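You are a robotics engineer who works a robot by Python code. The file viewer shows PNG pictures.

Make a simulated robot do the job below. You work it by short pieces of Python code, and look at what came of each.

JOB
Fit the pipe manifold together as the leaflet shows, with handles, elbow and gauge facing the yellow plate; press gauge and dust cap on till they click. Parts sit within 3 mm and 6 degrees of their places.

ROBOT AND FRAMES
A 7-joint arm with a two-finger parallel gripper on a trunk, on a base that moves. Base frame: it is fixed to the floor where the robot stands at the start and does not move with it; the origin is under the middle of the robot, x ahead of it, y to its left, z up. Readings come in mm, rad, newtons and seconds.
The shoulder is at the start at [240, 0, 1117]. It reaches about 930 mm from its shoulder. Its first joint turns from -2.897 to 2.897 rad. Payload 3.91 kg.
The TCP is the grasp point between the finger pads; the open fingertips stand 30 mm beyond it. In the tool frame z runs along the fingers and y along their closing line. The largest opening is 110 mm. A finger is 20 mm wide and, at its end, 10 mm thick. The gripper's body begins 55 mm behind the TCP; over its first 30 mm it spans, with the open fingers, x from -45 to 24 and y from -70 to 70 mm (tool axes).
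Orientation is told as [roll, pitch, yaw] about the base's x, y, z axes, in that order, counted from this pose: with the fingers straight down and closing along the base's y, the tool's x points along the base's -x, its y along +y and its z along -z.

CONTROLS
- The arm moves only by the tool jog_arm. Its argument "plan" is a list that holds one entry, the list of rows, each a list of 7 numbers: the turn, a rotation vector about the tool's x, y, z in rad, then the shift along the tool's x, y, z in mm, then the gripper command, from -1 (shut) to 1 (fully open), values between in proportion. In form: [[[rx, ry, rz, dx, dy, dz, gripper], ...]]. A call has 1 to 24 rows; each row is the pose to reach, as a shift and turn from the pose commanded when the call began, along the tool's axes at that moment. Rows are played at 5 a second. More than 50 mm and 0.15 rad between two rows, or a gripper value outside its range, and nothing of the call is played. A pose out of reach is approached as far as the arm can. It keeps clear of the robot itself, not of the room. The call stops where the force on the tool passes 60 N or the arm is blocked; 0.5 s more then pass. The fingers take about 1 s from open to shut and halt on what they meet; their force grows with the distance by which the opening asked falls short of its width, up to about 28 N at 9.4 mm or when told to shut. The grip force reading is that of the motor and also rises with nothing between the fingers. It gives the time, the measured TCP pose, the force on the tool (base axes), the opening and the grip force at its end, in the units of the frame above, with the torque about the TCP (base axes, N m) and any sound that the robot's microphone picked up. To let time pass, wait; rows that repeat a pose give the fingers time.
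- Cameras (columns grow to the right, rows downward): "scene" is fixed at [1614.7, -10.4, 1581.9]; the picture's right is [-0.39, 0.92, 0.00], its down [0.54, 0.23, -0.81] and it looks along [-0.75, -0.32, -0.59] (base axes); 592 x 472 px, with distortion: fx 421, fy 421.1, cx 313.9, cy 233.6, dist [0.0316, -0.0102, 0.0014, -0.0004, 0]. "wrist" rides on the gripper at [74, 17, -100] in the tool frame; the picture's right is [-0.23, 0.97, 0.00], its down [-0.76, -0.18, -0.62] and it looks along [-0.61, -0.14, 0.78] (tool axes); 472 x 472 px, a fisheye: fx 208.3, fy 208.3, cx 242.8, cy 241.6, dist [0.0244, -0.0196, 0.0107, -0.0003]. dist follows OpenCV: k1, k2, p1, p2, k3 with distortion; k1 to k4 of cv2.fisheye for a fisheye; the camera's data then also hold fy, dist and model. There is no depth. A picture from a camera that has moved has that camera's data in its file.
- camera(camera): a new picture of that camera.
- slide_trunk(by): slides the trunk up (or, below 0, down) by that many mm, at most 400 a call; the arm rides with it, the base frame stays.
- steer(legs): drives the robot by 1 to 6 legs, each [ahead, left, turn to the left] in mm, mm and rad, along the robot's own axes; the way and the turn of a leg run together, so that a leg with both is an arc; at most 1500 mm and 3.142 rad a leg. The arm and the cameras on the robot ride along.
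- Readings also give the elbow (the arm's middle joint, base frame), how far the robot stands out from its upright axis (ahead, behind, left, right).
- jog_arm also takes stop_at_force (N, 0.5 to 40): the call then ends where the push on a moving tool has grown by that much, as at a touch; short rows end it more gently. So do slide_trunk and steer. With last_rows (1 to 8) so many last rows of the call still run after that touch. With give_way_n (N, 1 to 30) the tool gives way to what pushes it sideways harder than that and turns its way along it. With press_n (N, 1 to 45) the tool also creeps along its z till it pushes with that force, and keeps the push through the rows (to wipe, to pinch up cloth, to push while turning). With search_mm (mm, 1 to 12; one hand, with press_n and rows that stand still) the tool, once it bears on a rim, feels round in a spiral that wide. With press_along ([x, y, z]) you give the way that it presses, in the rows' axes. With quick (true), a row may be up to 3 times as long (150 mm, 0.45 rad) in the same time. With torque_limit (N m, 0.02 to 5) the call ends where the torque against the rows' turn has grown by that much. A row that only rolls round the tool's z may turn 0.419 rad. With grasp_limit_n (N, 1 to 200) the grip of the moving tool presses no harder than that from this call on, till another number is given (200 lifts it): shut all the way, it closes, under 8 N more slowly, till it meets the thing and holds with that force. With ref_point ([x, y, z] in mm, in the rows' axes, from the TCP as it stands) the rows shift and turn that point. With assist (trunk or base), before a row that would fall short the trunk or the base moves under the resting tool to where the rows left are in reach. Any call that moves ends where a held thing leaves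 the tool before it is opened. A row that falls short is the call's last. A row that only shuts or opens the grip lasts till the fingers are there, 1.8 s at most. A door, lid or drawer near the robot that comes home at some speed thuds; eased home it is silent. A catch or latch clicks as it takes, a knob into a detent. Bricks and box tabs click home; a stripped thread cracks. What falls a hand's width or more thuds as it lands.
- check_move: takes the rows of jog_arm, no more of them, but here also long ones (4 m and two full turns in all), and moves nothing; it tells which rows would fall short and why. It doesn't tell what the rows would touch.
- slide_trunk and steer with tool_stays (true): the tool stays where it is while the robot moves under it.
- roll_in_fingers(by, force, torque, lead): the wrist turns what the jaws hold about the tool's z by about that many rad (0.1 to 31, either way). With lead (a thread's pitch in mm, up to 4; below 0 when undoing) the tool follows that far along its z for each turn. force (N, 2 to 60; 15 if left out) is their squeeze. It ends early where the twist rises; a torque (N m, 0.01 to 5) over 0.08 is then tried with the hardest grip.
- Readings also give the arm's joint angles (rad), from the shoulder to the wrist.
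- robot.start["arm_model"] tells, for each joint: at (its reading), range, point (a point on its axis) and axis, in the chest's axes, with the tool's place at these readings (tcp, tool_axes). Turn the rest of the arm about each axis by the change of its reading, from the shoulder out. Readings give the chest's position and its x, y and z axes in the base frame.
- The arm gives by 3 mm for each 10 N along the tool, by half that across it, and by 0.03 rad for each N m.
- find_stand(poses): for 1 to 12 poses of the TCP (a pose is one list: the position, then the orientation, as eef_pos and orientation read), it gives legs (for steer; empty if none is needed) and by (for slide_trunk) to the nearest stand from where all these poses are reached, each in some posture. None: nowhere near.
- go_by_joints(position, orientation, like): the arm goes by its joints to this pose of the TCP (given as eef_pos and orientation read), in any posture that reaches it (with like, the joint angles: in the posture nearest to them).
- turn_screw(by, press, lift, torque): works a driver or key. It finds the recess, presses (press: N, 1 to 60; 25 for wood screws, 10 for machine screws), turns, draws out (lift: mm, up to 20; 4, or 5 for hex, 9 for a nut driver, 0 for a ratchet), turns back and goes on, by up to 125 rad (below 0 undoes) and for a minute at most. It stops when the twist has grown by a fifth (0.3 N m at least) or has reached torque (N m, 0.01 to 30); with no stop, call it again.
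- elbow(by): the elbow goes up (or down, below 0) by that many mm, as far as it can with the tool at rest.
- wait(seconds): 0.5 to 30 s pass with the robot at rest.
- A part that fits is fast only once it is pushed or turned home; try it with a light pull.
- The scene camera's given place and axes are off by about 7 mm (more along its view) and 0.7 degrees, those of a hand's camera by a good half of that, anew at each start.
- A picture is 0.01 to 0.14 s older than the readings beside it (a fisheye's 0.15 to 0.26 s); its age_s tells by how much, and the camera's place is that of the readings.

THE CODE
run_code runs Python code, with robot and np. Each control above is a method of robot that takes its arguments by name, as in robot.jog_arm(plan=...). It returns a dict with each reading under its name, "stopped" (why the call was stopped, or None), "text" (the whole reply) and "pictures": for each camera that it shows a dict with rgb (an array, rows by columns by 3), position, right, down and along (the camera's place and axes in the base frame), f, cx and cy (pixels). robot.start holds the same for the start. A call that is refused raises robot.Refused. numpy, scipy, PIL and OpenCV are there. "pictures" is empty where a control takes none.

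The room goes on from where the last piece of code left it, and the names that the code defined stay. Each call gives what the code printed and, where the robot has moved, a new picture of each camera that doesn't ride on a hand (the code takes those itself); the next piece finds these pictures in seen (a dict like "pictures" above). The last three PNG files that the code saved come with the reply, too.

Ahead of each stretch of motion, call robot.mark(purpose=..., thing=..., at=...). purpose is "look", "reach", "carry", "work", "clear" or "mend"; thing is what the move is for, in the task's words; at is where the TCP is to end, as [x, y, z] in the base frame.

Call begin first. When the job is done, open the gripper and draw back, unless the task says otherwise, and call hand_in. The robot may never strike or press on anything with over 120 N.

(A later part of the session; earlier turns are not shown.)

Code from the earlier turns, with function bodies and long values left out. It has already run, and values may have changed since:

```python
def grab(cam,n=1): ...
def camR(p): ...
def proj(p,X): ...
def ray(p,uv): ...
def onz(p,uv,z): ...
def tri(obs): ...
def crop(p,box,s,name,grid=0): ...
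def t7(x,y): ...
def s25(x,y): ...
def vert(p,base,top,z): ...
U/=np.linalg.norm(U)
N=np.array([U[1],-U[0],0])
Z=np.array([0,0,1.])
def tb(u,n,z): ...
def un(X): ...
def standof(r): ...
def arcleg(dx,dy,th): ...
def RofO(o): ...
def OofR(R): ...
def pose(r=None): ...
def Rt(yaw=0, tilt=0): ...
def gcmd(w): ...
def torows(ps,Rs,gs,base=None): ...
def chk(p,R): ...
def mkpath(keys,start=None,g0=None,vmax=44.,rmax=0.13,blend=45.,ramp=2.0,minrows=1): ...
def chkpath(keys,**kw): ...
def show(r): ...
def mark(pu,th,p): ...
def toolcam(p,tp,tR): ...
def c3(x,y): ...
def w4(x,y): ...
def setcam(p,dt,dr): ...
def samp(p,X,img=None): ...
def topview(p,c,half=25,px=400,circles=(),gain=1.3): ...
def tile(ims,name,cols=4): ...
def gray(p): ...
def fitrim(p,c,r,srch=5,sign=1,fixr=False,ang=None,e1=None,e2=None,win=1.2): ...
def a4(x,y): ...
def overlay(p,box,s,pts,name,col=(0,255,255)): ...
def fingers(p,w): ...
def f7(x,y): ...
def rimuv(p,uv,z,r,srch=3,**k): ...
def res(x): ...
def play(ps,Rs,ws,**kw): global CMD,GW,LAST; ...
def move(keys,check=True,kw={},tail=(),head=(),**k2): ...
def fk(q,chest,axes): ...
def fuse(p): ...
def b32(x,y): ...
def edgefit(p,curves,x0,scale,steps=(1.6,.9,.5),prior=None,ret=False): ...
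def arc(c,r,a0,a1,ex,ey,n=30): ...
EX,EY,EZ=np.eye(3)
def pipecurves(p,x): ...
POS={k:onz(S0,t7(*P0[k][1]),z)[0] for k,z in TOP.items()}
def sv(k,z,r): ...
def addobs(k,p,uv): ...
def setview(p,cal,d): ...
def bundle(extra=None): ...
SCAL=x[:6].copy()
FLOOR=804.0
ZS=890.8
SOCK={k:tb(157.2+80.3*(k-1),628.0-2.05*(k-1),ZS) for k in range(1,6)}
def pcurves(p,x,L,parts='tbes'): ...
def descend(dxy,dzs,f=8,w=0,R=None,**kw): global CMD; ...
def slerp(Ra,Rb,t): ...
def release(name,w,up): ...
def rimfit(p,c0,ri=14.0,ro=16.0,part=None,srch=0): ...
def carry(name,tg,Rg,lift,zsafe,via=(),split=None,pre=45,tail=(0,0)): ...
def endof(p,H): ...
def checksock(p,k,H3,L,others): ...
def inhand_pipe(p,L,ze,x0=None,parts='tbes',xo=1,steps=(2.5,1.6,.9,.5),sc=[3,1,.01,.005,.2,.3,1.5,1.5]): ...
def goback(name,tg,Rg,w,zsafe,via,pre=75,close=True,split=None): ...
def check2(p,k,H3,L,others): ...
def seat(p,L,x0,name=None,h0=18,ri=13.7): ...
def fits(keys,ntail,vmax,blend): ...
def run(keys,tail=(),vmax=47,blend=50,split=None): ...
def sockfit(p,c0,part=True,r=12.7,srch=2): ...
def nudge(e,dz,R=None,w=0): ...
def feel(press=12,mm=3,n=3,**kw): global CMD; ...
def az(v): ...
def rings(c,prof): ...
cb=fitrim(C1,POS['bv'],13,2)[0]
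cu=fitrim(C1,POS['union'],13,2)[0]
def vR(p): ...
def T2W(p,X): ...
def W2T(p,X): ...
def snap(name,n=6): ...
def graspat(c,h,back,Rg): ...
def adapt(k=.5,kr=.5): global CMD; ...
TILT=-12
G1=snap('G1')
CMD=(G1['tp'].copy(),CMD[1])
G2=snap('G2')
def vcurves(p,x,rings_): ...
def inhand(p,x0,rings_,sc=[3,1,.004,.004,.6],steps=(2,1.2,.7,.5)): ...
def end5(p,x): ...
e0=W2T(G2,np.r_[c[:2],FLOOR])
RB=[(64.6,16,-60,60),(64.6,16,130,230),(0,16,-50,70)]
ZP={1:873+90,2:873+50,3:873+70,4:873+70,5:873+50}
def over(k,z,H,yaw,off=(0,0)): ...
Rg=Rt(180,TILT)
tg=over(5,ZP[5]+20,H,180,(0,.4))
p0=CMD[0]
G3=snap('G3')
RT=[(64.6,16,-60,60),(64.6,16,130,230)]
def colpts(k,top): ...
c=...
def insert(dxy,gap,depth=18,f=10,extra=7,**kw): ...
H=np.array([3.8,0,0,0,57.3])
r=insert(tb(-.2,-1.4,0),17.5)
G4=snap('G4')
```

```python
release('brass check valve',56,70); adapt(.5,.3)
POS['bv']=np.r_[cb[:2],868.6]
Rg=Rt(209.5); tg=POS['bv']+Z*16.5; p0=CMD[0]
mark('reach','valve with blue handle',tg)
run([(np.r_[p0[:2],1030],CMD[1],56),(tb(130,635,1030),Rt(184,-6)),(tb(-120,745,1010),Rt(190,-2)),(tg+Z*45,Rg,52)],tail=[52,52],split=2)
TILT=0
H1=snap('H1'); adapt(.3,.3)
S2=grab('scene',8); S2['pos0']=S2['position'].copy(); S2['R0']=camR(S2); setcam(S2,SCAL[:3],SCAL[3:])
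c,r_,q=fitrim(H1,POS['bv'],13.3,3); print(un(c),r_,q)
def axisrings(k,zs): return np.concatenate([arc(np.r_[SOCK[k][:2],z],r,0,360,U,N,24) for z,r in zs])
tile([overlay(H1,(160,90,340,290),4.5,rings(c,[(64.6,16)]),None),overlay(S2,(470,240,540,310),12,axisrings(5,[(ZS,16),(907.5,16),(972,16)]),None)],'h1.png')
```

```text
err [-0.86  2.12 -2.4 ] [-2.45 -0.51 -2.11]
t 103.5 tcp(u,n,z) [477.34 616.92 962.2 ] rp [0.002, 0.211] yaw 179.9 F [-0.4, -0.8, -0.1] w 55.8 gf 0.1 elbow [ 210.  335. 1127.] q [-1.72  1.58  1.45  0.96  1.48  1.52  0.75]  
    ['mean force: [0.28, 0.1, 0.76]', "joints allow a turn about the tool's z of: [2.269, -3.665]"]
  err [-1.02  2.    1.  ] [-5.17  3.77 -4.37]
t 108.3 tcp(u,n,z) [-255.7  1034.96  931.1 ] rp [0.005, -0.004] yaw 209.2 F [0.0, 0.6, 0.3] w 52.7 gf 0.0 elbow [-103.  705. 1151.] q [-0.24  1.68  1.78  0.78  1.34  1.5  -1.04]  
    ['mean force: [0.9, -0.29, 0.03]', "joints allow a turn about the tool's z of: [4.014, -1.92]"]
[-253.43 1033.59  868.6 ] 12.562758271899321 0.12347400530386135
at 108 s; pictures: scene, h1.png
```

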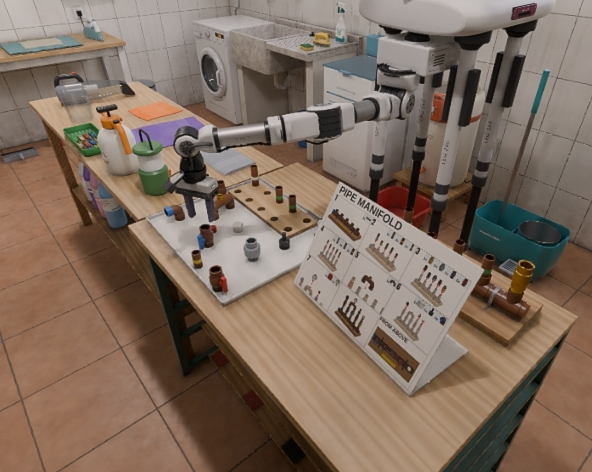

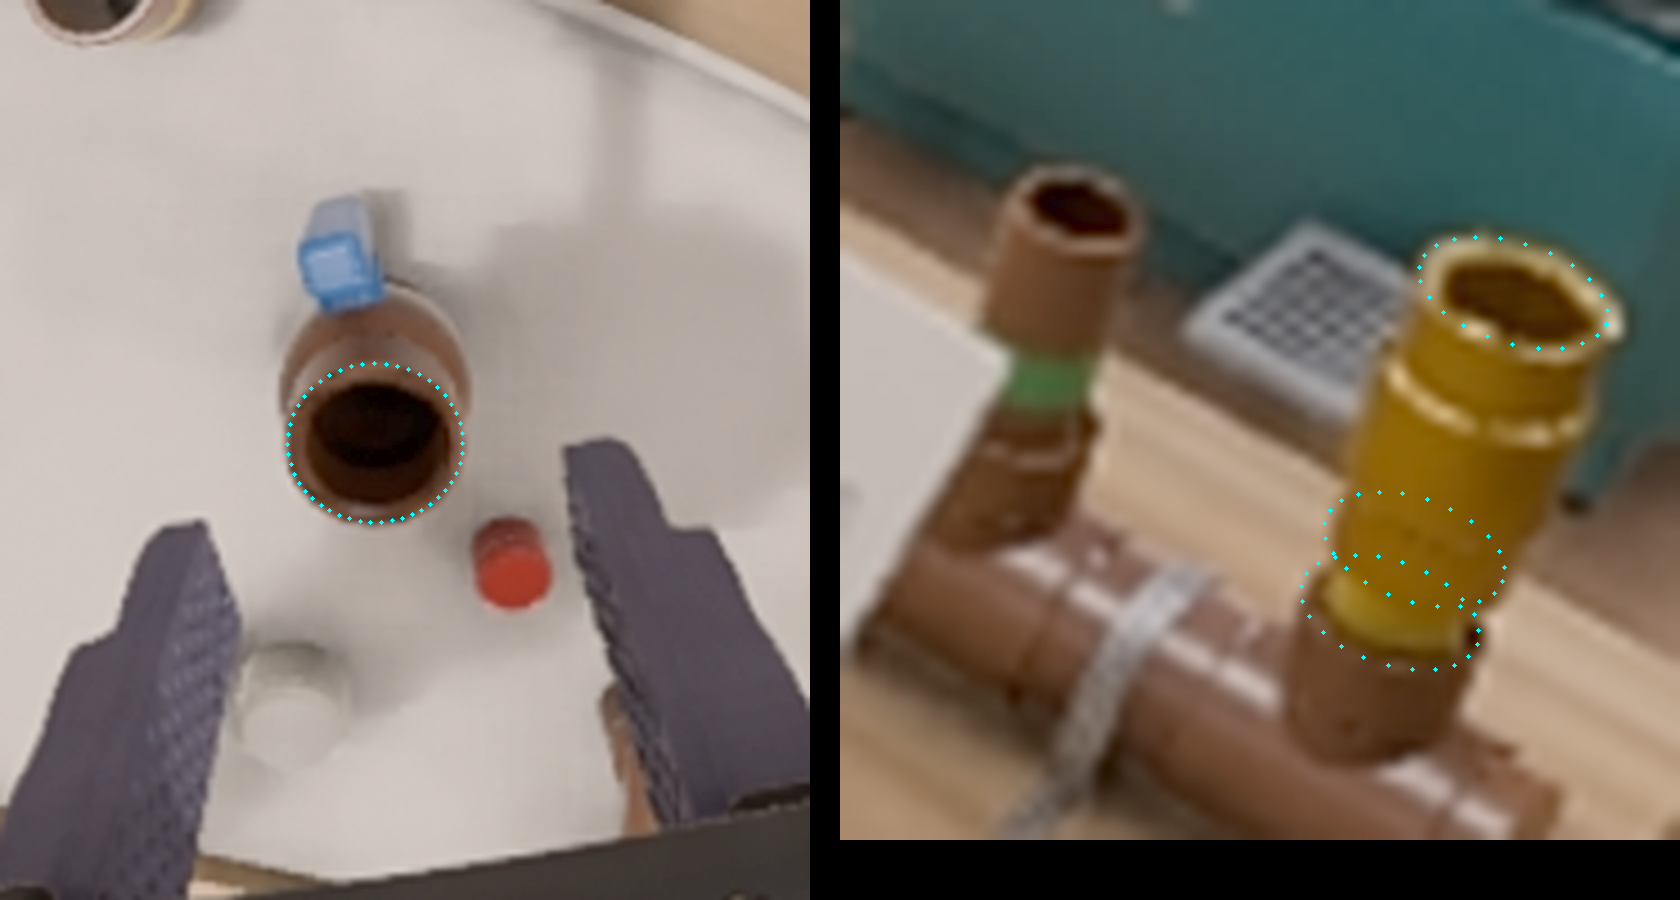

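```python
tg=c+Z*16.5+(CMD[0]-H1['tp'])
move([(tg,Rg,52)],vmax=22,tail=[52,0])
H2=snap('H2'); adapt(.3,.3)
def hcurves(p,x,ht=54.1,s=5.6):
    xo,yo,tx,ty,ze,a=x
    C=lambda h:np.array([xo-tx*h,yo-ty*h,ze-h]); d=np.array([np.cos(a),np.sin(a),0]); t=np.array([-np.sin(a),np.cos(a),0])
    cs=[arc(C(64.6),16,-60,60,EX,EY),arc(C(64.6),16,130,230,EX,EY)]
    hc=C(ht-1)+32*d
    for sg in (-1,1): cs.append(np.array([hc+sg*s*t+d*k for k in np.linspace(-3.5,3.5,14)]))
    cs.append(np.array([hc+Z*-1-s*d+t*k for k in np.linspace(-3.5,3.5,14)]))
    return [T2W(p,c) for c in cs]
def inhandv(p,x0,sc=[3,1,.003,.002,1.0,.2],steps=(3,2,1.2,.7,.5)):
    x,q=edgefit(p,lambda x:hcurves(p,x),np.array(x0,float),sc,steps=steps); print('in hand',x.round(3).tolist(),'handle deg',round(np.degrees(x[5]),1),round(q,2)); return x
e0=W2T(H2,np.r_[c[:2],FLOOR]); print(e0)
H=inhandv(H2,[e0[0],0,0,0,e0[2],0])
tile([overlay(H2,(190,130,300,270),7,np.concatenate(hcurves(H2,H)),None),overlay(H2,(190,130,300,270),7,[],None)],'h2.png')
```

```text
err [1.01 2.29 0.99] [-4.9  -2.23  0.61]
t 110.4 tcp(u,n,z) [-251.46 1035.17  885.3 ] rp [0.005, 0.002] yaw 209.5 F [-0.5, 0.6, 0.3] w 32.1 gf 27.6 elbow [-101.  706. 1130.] q [-0.25  1.62  1.81  0.78  1.36  1.44 -1.04]  
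    ['mean force: [-0.05, 0.15, 0.04]', "joints allow a turn about the tool's z of: [4.014, -1.92]"]
[-2.67  0.44 81.17]
in hand [-4.133, -0.399, -0.0, -0.0, 79.182, 0.011] handle deg 0.6 0.16
at 110 s; pictures: scene, h2.png
```

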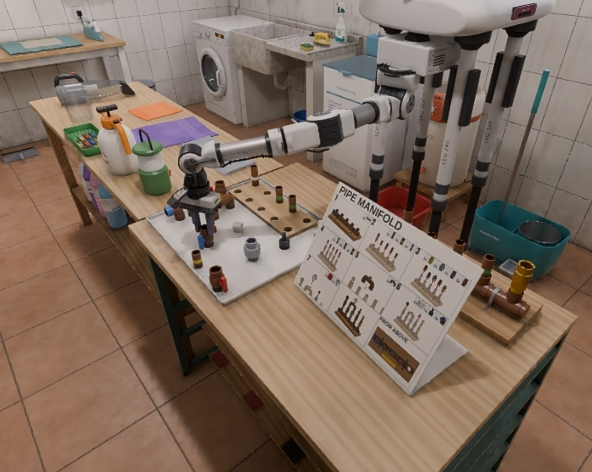

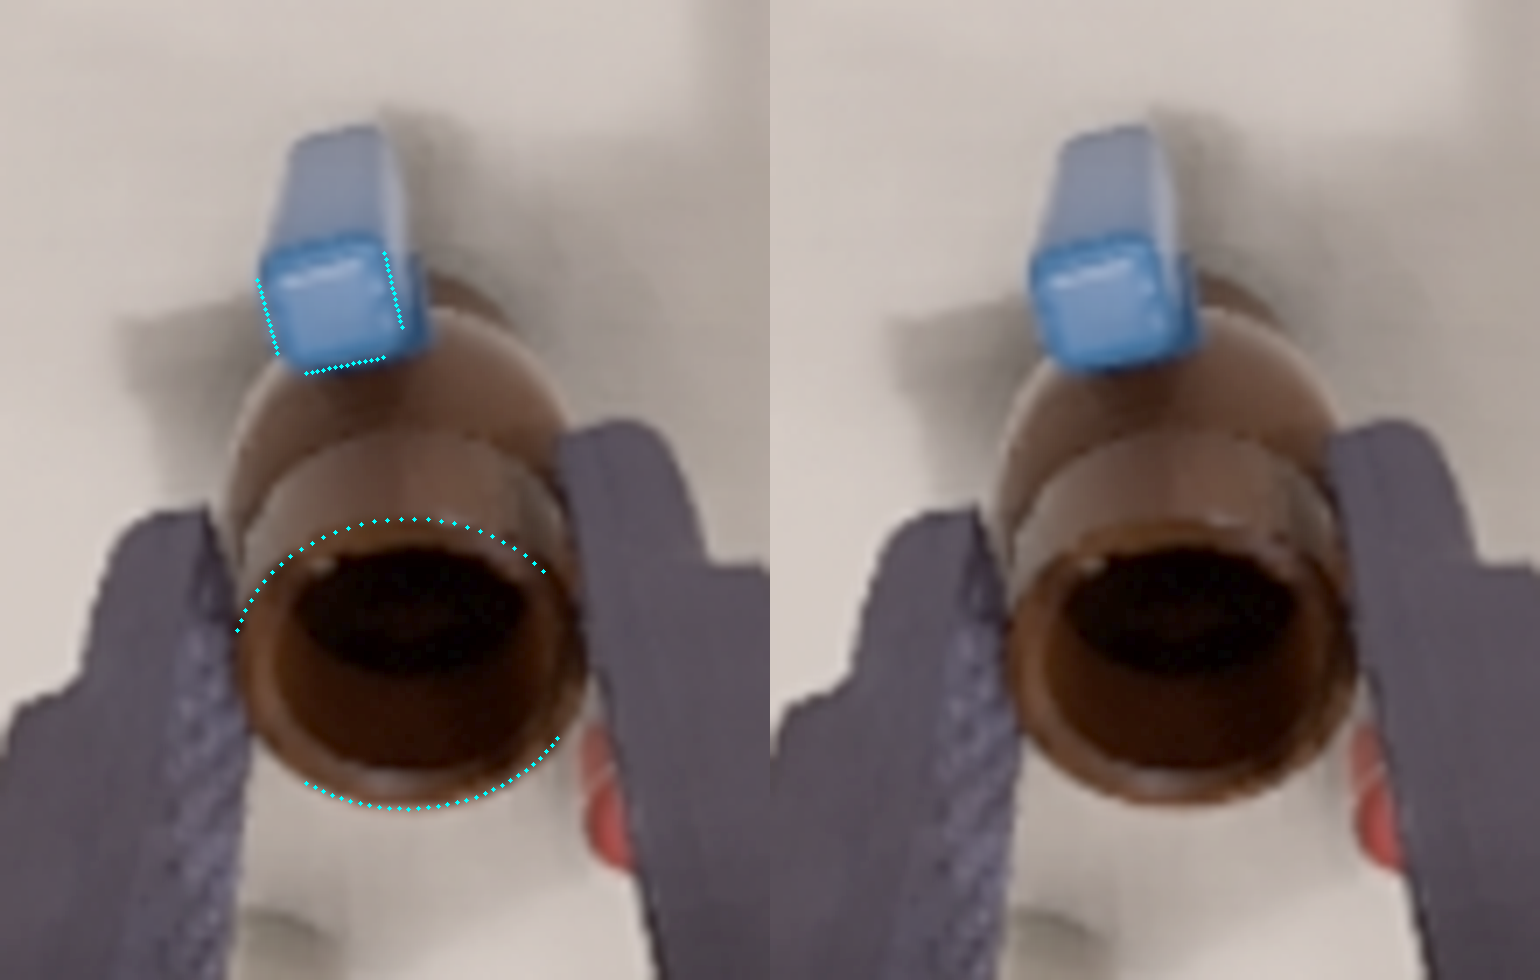

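```python
H=np.array([-3.7,-.3,0,0,80.2,.011]); MAZ=1.46
ZP={k:v+1 for k,v in ZP.items()}
yw=180+MAZ+np.degrees(H[5]); Rg=Rt(yw); tg=over(2,ZP[2]+14,H,yw,(0,.3))
mark('carry','valve with blue handle',tg-Z*31); p0=CMD[0]
run([(p0+Z*105,CMD[1]),(tb(-110,750,1050),Rt(192)),(tb(110,645,1072),Rg),(np.r_[(tg-U*8)[:2],1070],Rg),(tg,Rg)],tail=[0,0],split=3)
H3p=snap('H3')
H3=inhandv(H3p,H,steps=(1.5,1,.7,.5))
def nbr(p,spec):
    o=[];pts=[]
    for k,z,r in spec:
        c,r_,q=fitrim(p,np.r_[SOCK[k][:2],z],r,3); print('col',k,un(c-SOCK[k])[:2],round(r_,2),round(q,2)); o.append(c-np.r_[SOCK[k][:2],z]); pts.append(arc(c,r_,0,360,U,N,30))
    return o,np.concatenate(pts)
o,pts=nbr(H3p,[(1,ZP[1],10.2),(3,ZP[3],10.2),(4,ZP[4],10.2)])
print('end',un(end5(H3p,H)-np.r_[SOCK[2][:2],ZP[2]]))
tile([overlay(H3p,(80,110,400,290),5,np.concatenate([pts,colpts(2,ZP[2])]),None)],'h3.png')
```

```text
err [1.47 0.5  1.6 ] [-2.38  4.4  -0.17]
t 114.9 tcp(u,n,z) [ 238.81  630.46 1019.8 ] rp [0.004, -0.003] yaw 182.1 F [-0.2, -0.5, 0.3] w 32.1 gf 28.0 elbow [ 194.  276. 1179.] q [-1.89  1.73  1.41  1.83  1.37  1.68 -0.01]  
    ['mean force: [-0.23, -0.12, -0.59]', "joints allow a turn about the tool's z of: [2.967, -2.618]"]
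in hand [-7.673, 0.284, -0.083, -0.0, 76.975, 0.006] handle deg 0.3 0.18
col 1 [ 0.09 -0.55] 10.24 0.09
col 3 [0.27 1.28] 9.81 0.1
col 4 [0.53 1.82] 9.85 0.11
end [ 0.77  0.09 15.47]
at 115 s; pictures: scene, h3.png
```

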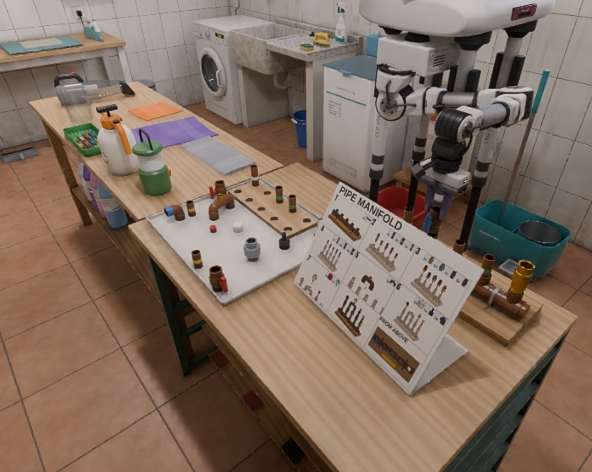

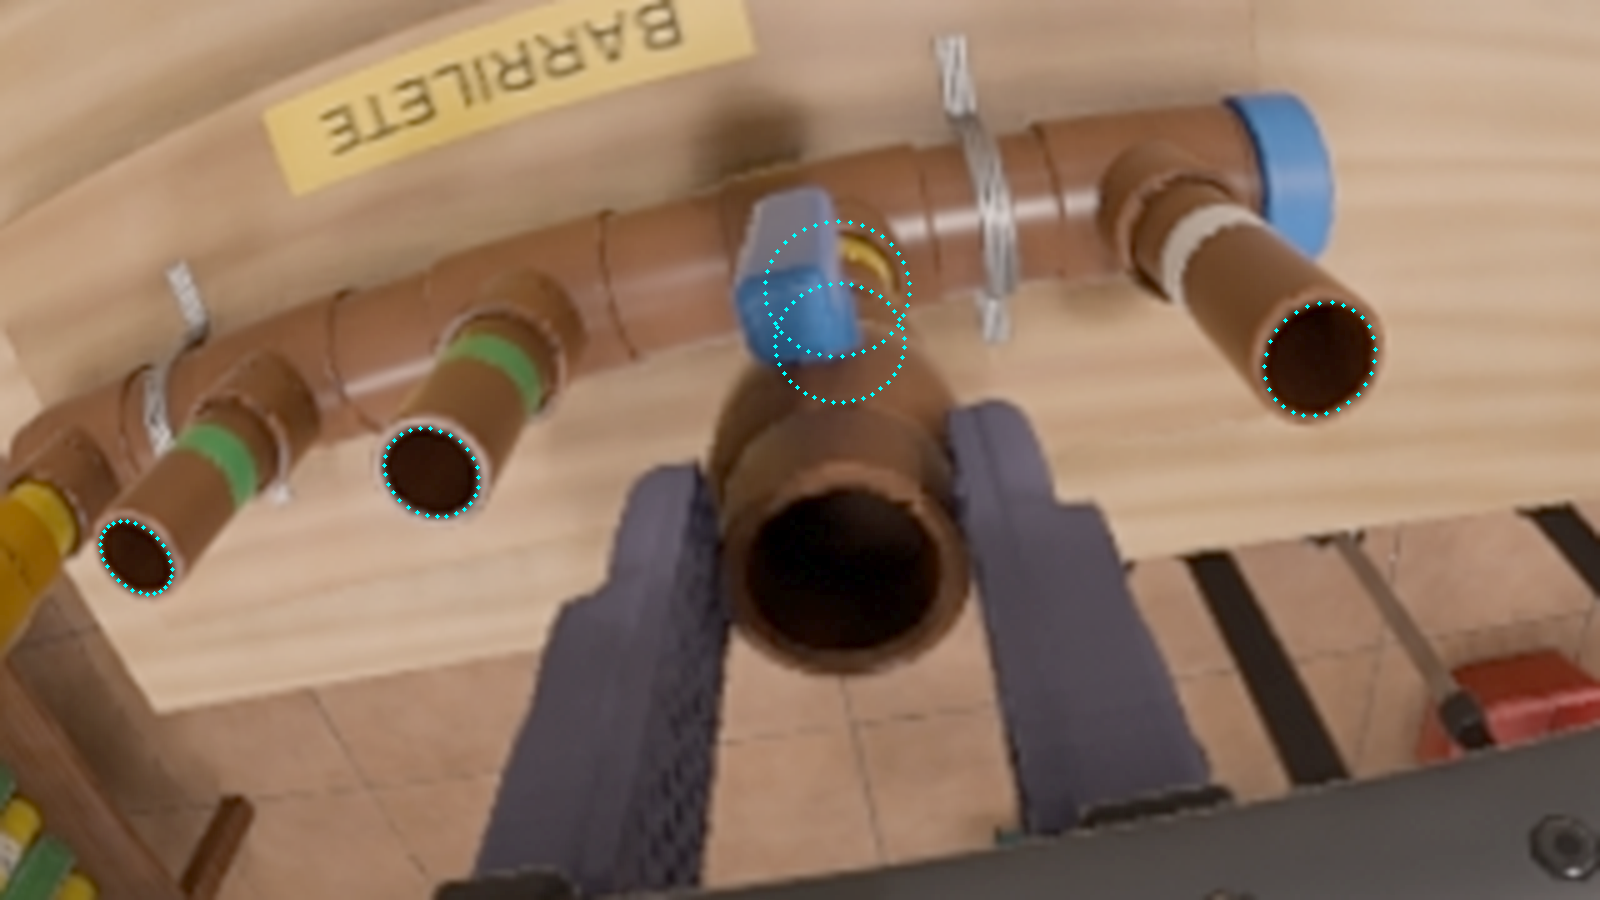

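```python
r=insert(tb(-.3,.4,0),15.3,depth=17)
print('depth',ZP[2]-(r['eef_pos'][2]-H[4]),r['wrist_torque'])
H4=snap('H4')
tile([overlay(p,(200,135,290,260),6,np.concatenate(hcurves(p,H)),None) for p in (H2,H3p,H4)],'h4.png')
```

```text
t 118.2 tcp(u,n,z) [238.99 629.7  987.3 ] rp [0.002, -0.001] yaw 182.1 F [1.0, 0.5, 1.5] w 32.1 gf 28.3 elbow [ 200.  273. 1164.] q [-1.9   1.69  1.47  1.86  1.43  1.63 -0.02] STOP stopped in row 13: the force on the tool changed by as much as was asked; the commanded pose now lies on the row's line, as far along as the tool got
    ["joints allow a turn about the tool's z of: [2.967, -2.967]", "stopped in row 13: the force on the tool changed by as much as was asked; the commanded pose now lies on the row's line, as far along as the tool got"]
depth 16.90000000000009 [0.02, -0.06, 0.0]
at 118 s; pictures: scene, h4.png
```

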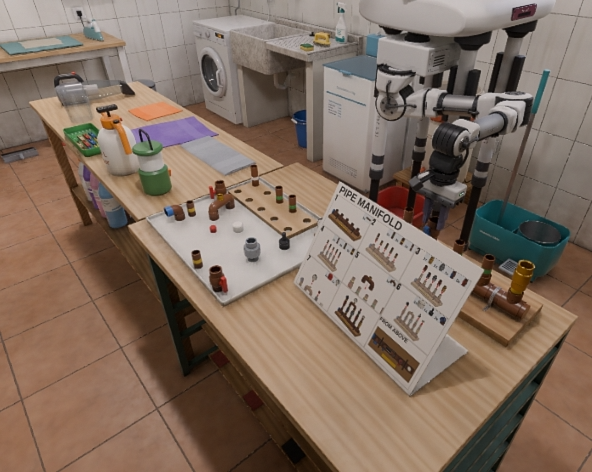

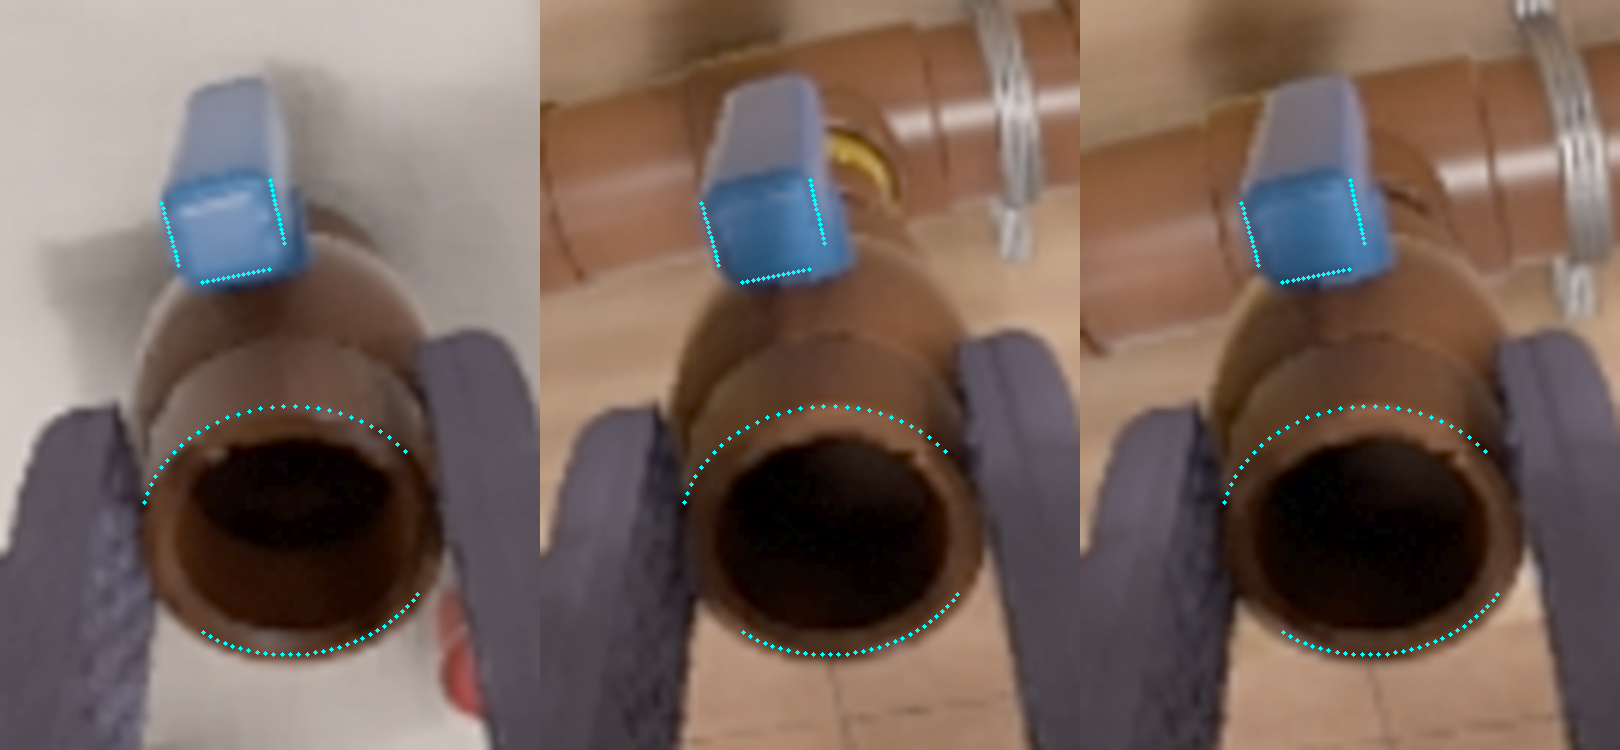

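```python
release('valve with blue handle',50,60); adapt(.5,.3)
POS['union']=np.r_[cu[:2],868.8]
Rg=Rt(115); tg=POS['union']+Z*15; p0=CMD[0]
mark('reach','grey union',tg)
run([(np.r_[p0[:2],1035],CMD[1],52),(tb(100,645,1030),Rt(172)),(tb(-110,765,1000),Rt(140)),(tg+Z*45,Rg,52)],tail=[52,52],split=2)
I1=snap('I1'); adapt(.3,.3)
c,r_,q=fitrim(I1,POS['union'],13.3,3); print(un(c),r_,q)
c2,r_,q=fitrim(I1,POS['rv2'],13.3,4); print('rv2',un(c2),r_,q)
tile([overlay(I1,(40,60,420,310),4,np.concatenate([rings(c,[(64.8,16)]),rings(c2,[(64.6,16)])]),None)],'i1.png')
```

```text
err [-0.19 -0.25 -2.8 ] [-1.4   1.74 -0.18]
t 119.0 tcp(u,n,z) [236.84 630.11 984.5 ] rp [0.002, -0.001] yaw 182.1 F [1.0, -0.5, -1.1] w 50.0 gf 0.1 elbow [ 198.  270. 1162.] q [-1.9   1.69  1.47  1.87  1.43  1.63 -0.02]  
    ['mean force: [0.14, 0.13, 0.88]', "joints allow a turn about the tool's z of: [2.967, -2.967]"]
  err [-0.1  -2.27 -2.2 ] [-0.94  2.03  3.77]
t 122.9 tcp(u,n,z) [-111.95  965.12  926.6 ] rp [0.002, 0.001] yaw 115.2 F [-0.1, -0.4, -0.7] w 51.7 gf 0.1 elbow [  54.  645. 1143.] q [-0.72  1.65  1.62  1.3   1.48  1.54  0.55]  
    ['mean force: [0.37, 0.19, -0.08]', "joints allow a turn about the tool's z of: [2.443, -3.491]"]
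[-111.47  964.97  868.8 ] 12.528544853490326 0.15031568626850472
rv2 [ -68.78 1102.18  868.6 ] 12.392972880107395 0.11351959608786613
at 123 s; pictures: scene, i1.png
```

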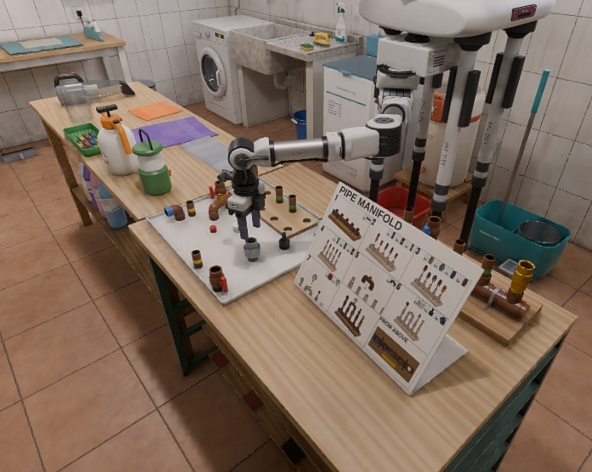

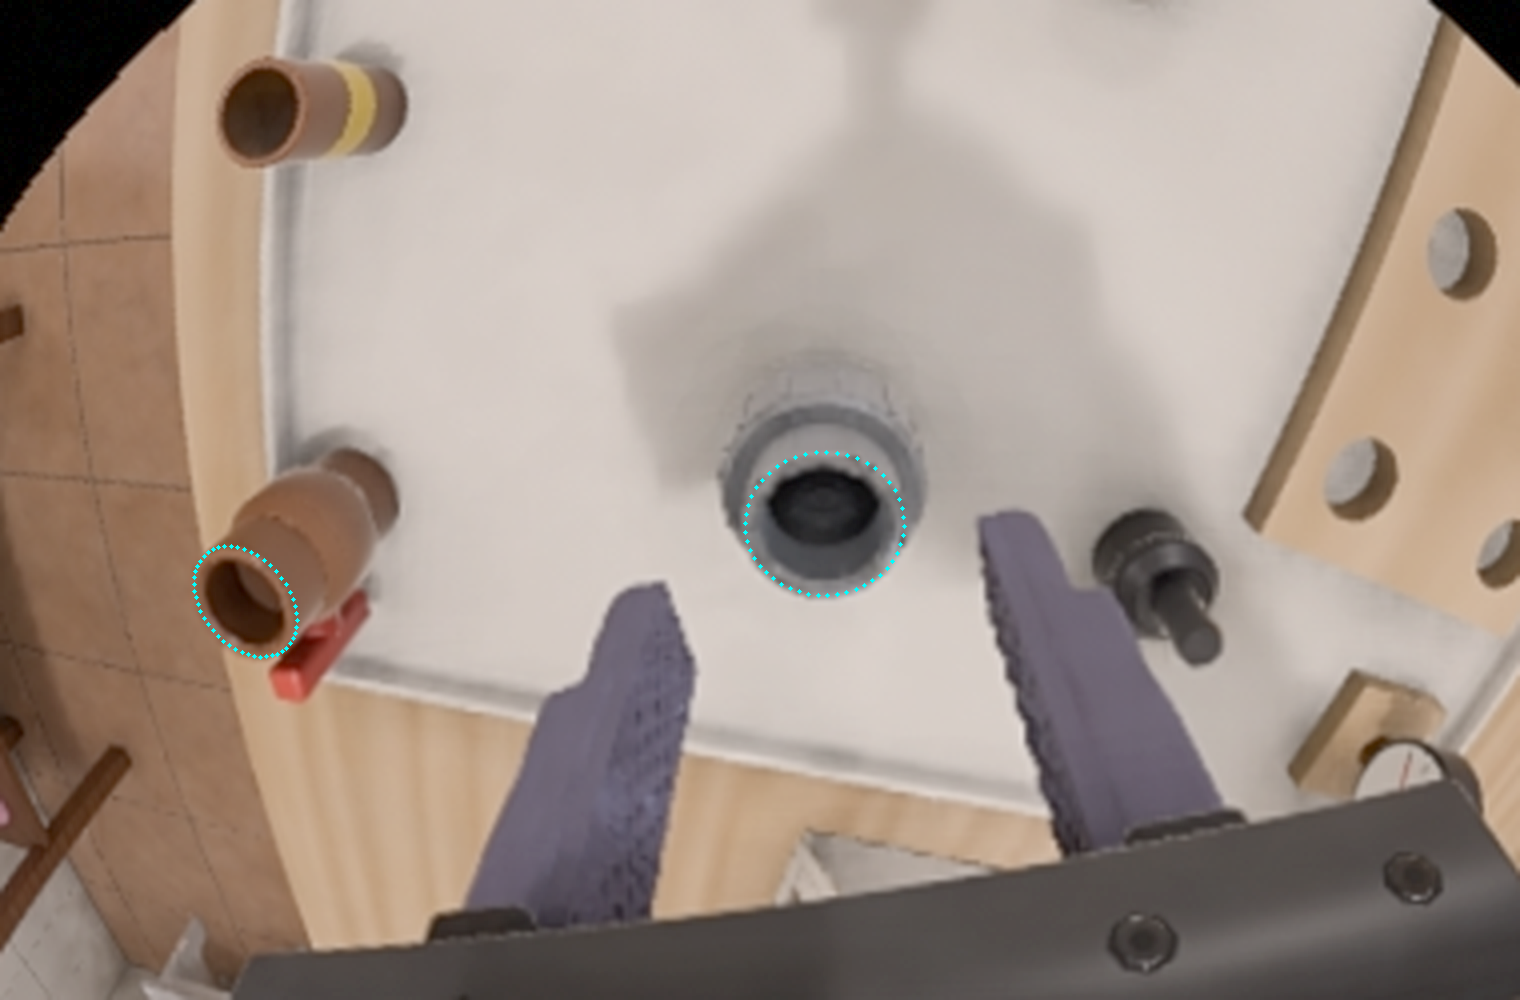

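```python
h2=onz(I1,(40+289/4-.5,60+684/4-.5),858.1)[0]; print('rv2 handle az',az(h2-c2),np.linalg.norm((h2-c2)[:2]))
tg=c+Z*14+(CMD[0]-I1['tp'])
move([(tg,Rg,52)],vmax=22,tail=[52,0])
I2=snap('I2'); adapt(.3,.3)
e0=W2T(I2,np.r_[c[:2],FLOOR]); print(e0)
RT2=[(64.8,16,130,230),(64.8,13.7,-60,60)]
H=inhand(I2,[e0[0],0,0,0,e0[2]],RT2,sc=[3,1,.001,.001,.6],steps=(1.5,1,.7,.5))
tile([overlay(I2,(190,130,300,270),7,np.concatenate(vcurves(I2,H,RT2)),None),overlay(I2,(190,130,300,270),7,[],None)],'i2.png')
```

```text
rv2 handle az 93.63330863956288 32.5903511911314
  err [2.5  2.08 2.45] [ 1.   -0.03  3.77]
t 124.9 tcp(u,n,z) [-109.16  969.32  886.2 ] rp [0.0, -0.001] yaw 115.2 F [0.8, -0.2, 0.2] w 31.4 gf 28.1 elbow [  53.  646. 1119.] q [-0.72  1.59  1.66  1.28  1.52  1.49  0.56]  
    ['mean force: [0.13, 0.02, -0.25]', "joints allow a turn about the tool's z of: [2.443, -3.491]"]
[ 0.8   3.32 82.25]
in hand [-0.499, -0.16, 0.0, 0.0, 81.811] 0.17
at 125 s; pictures: scene, i2.png
```

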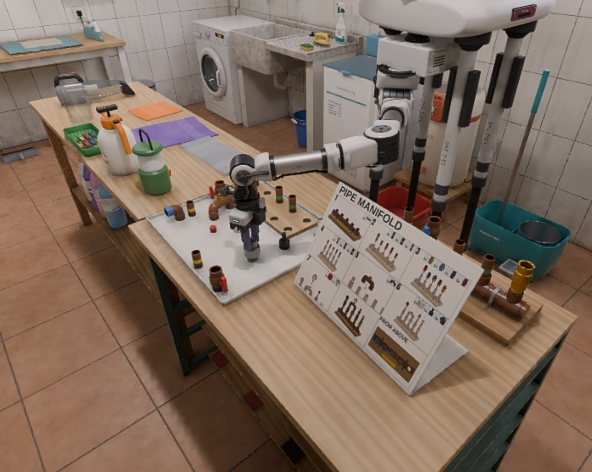

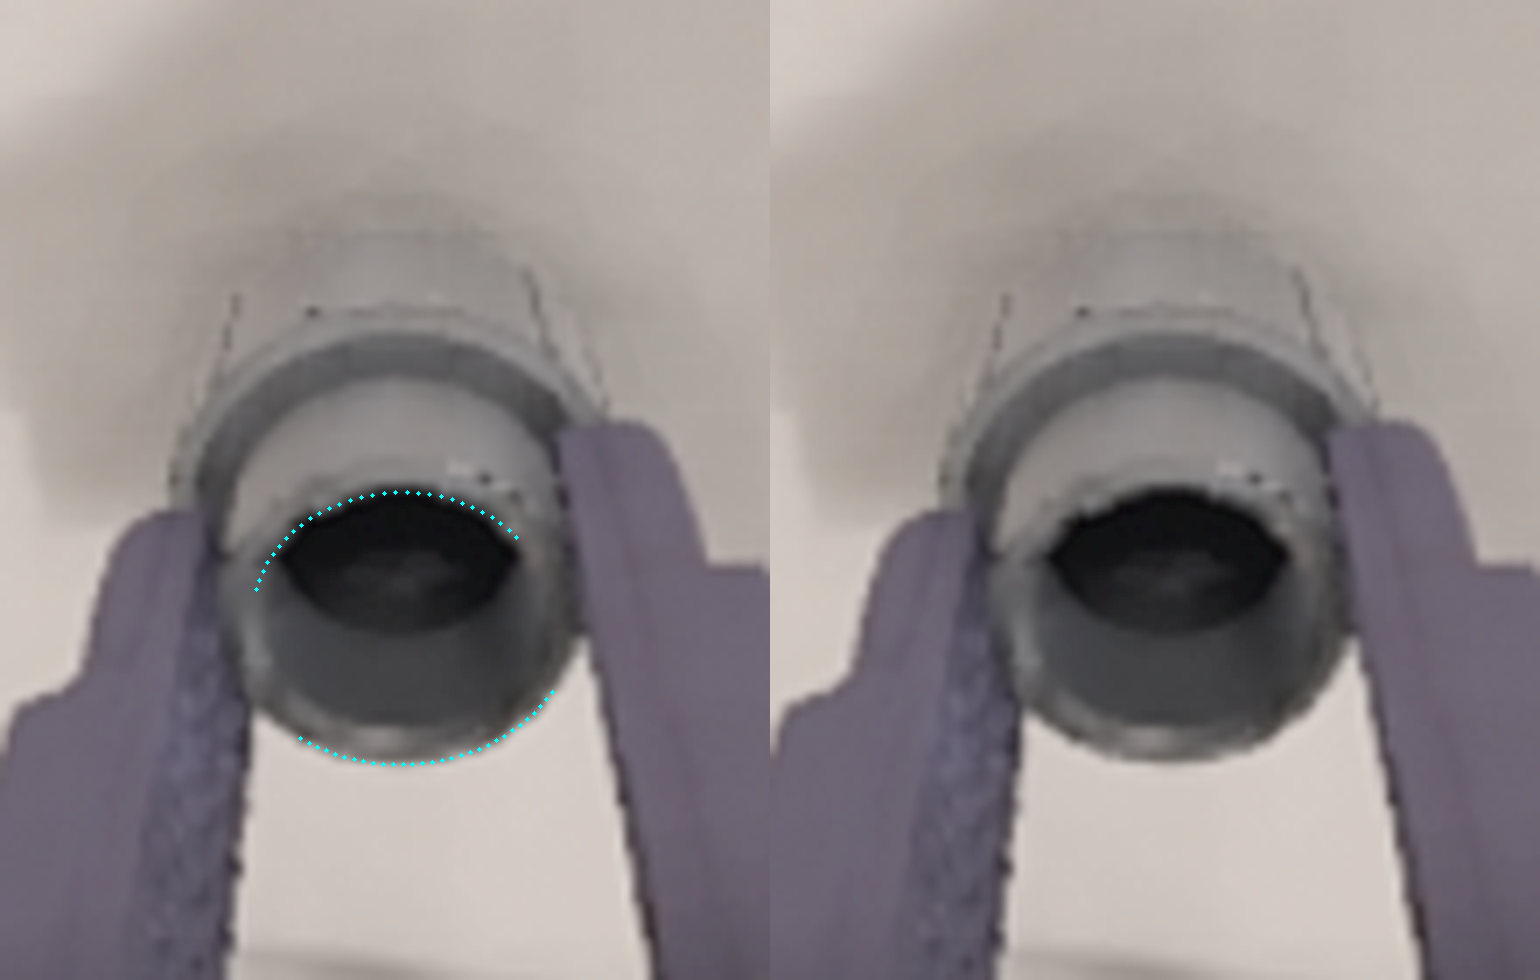

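```python
Rg=Rt(180); tg=over(3,ZP[3]+14,H,180,(0,.7))
mark('carry','grey union',tg-Z*31); p0=CMD[0]
run([(p0+Z*105,CMD[1]),(tb(-100,760,1050),Rt(140)),(tb(110,645,1078),Rt(172)),(np.r_[(tg-U*8)[:2],1078],Rg),(tg,Rg)],tail=[0,0],split=3)
I3=snap('I3')
o,pts=nbr(I3,[(1,ZP[1],10.2),(2,ZP[2]-17+64.6,12.9),(4,ZP[4],10.2),(5,ZP[5]-17+64.6,12.9)])
print('end',un(end5(I3,H)-np.r_[SOCK[3][:2],ZP[3]]))
tile([overlay(I3,(80,110,420,290),5,np.concatenate([pts,colpts(3,ZP[3])]+vcurves(I3,H,RT2)),None)],'i3.png')
```

```text
err [ 1.33  0.14 -0.41] [1.34 0.44 1.3 ]
t 129.5 tcp(u,n,z) [ 318.97  625.24 1039.4 ] rp [-0.001, -0.001] yaw 180.1 F [-0.1, 0.1, 0.1] w 31.4 gf 27.8 elbow [ 197.  289. 1191.] q [-1.85  1.77  1.44  1.57  1.37  1.7   0.25]  
    ['mean force: [0.05, 0.37, -0.4]', "joints allow a turn about the tool's z of: [2.618, -2.793]"]
col 1 [-0.44 -0.16] 10.25 0.09
col 2 [0.22 0.23] 12.72 0.17
col 4 [ 0.34 -0.8 ] 9.76 0.1
col 5 [-1.1  -1.26] 12.4 0.3
end [ 0.24  0.34 13.56]
at 130 s; pictures: scene, i3.png
```

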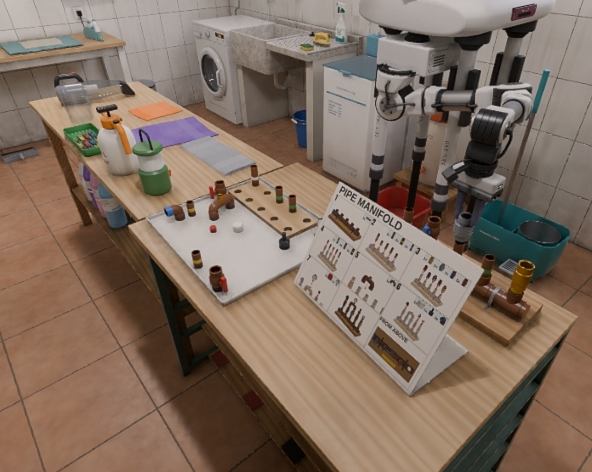

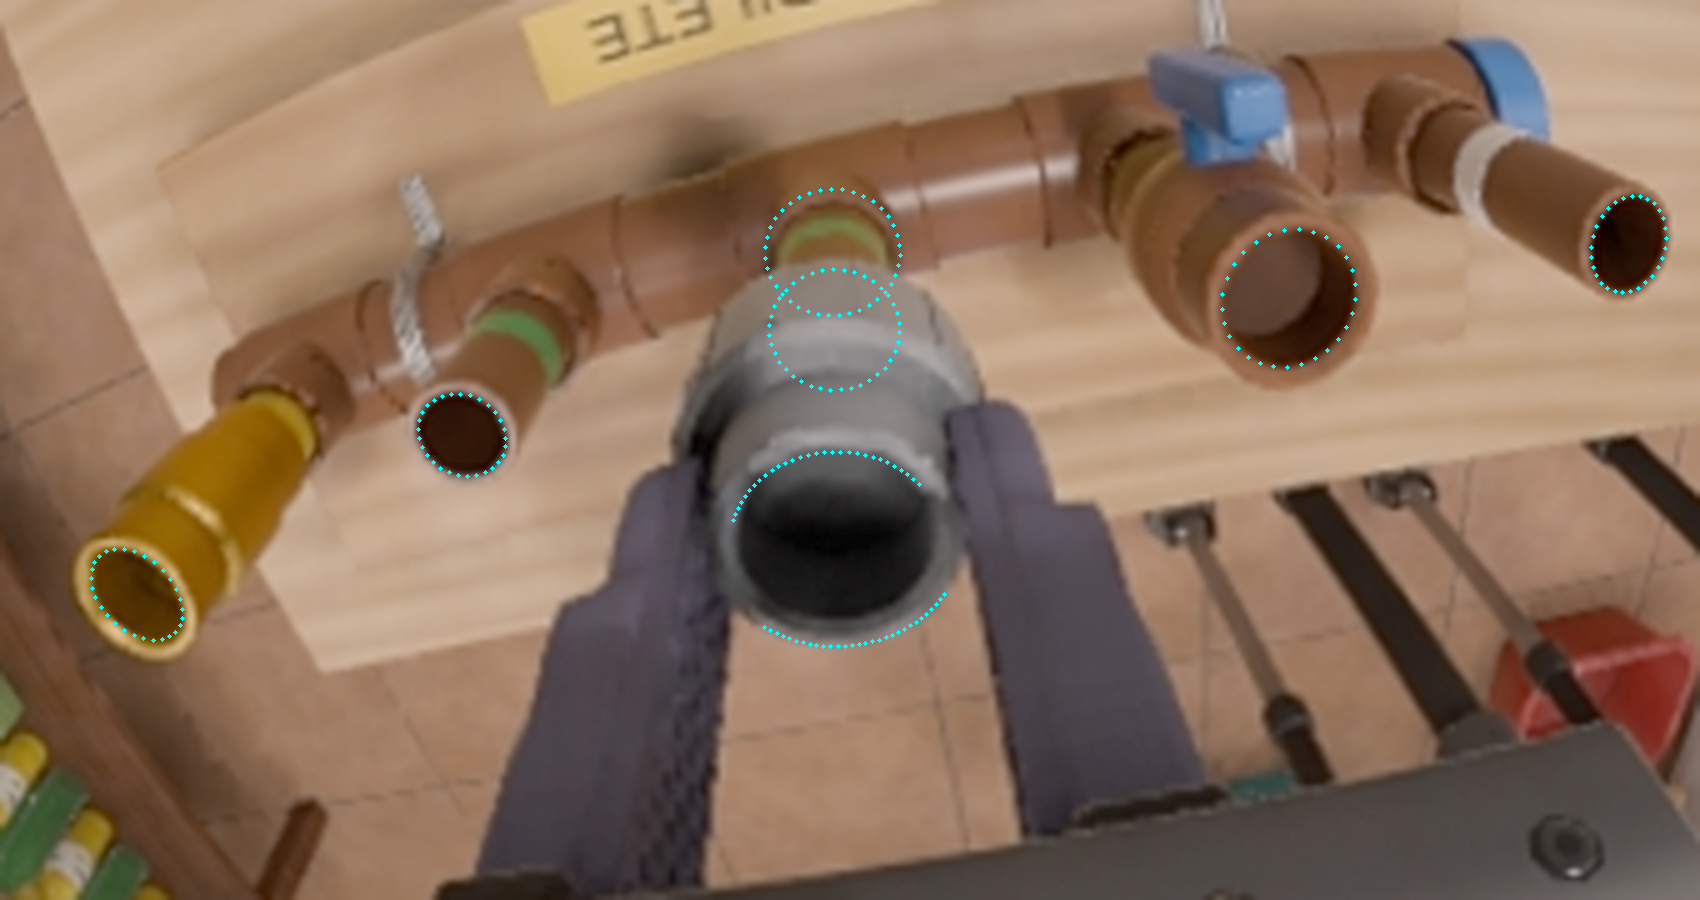

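```python
r=insert(tb(0,-.7,0),13.2,depth=17)
print('depth',ZP[3]-(r['eef_pos'][2]-H[4]),r['wrist_torque'])
I4=snap('I4')
tile([overlay(p,(200,135,290,260),6,np.concatenate(vcurves(p,H,RT2)),None) for p in (I2,I3,I4)],'i4.png')
```

```text
t 132.9 tcp(u,n,z) [ 316.46  623.82 1008.2 ] rp [-0.003, -0.001] yaw 180.1 F [0.0, -0.1, 1.2] w 31.4 gf 28.5 elbow [ 195.  282. 1176.] q [-1.86  1.73  1.48  1.6   1.41  1.65  0.24] STOP stopped in row 13: the force on the tool changed by as much as was asked; the commanded pose now lies on the row's line, as far along as the tool got
    ["joints allow a turn about the tool's z of: [2.618, -3.142]", "stopped in row 13: the force on the tool changed by as much as was asked; the commanded pose now lies on the row's line, as far along as the tool got"]
depth 17.61094052718829 [0.01, -0.01, 0.0]
at 133 s; pictures: scene, i4.png
```

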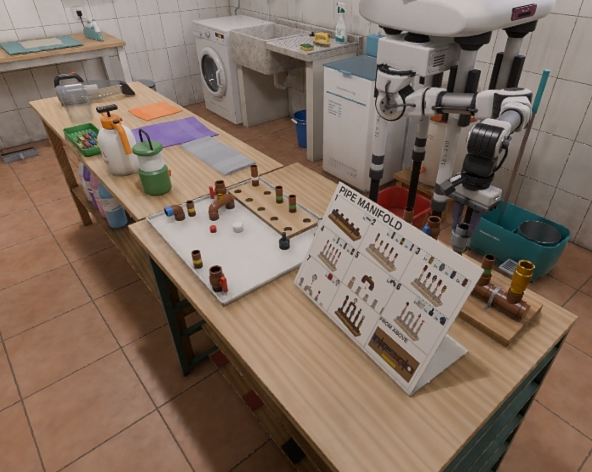

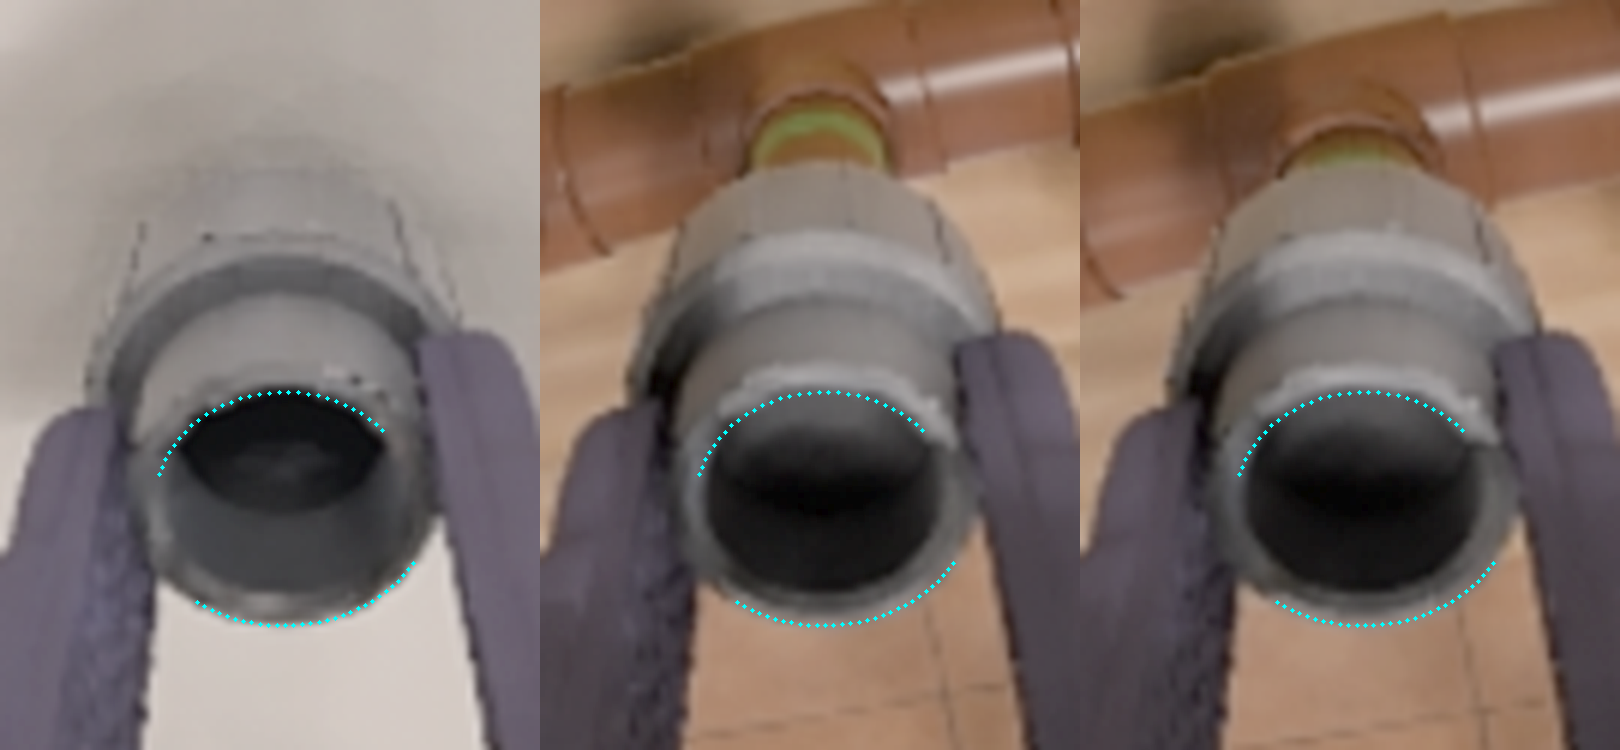

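```python
release('grey union',50,50); adapt(.5,.3)
POS['rv1']=tb(-461.9,864.1,868.6)
Rg=Rt(165.6); tg=POS['rv1']+Z*16; p0=CMD[0]
mark('reach','valve with red handle',tg)
run([(np.r_[p0[:2],1050],CMD[1],50),(tb(110,640,1040),Rt(177)),(tb(-130,745,1000),Rt(172)),(tg+Z*50,Rg,50)],tail=[50,50],split=2)
J1=snap('J1'); adapt(.3,.3)
c,r_,q=fitrim(J1,POS['rv1'],13.0,3); print(un(c),r_,q)
tile([overlay(J1,(60,40,380,300),4,rings(c,[(64.6,16)]),None)],'j1.png')
```

```text
err [-0.82 -0.09 -2.2 ] [ 3.13 -0.46  1.3 ]
t 133.6 tcp(u,n,z) [ 316.82  624.31 1006.  ] rp [-0.003, -0.001] yaw 180.1 F [1.3, 0.8, 0.1] w 49.7 gf 0.0 elbow [ 196.  284. 1178.] q [-1.86  1.73  1.48  1.6   1.41  1.65  0.24]  
    ['mean force: [0.05, 0.23, 1.07]', "joints allow a turn about the tool's z of: [2.618, -3.142]"]
  err [-0.57 -1.73 -1.9 ] [-2.26  1.97  2.63]
t 138.4 tcp(u,n,z) [-462.47  862.37  932.7 ] rp [0.003, 0.0] yaw 165.8 F [-0.7, 0.8, -0.4] w 49.7 gf 0.0 elbow [-139.  705. 1178.] q [-0.14  1.76  1.75  1.38  1.35  1.43 -0.96]  
    ['mean force: [-0.18, -0.22, -0.09]', "joints allow a turn about the tool's z of: [3.84, -2.094]"]
[-461.45  862.82  868.6 ] 12.791531104233417 0.15699688088206315
at 138 s; pictures: scene, j1.png
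```

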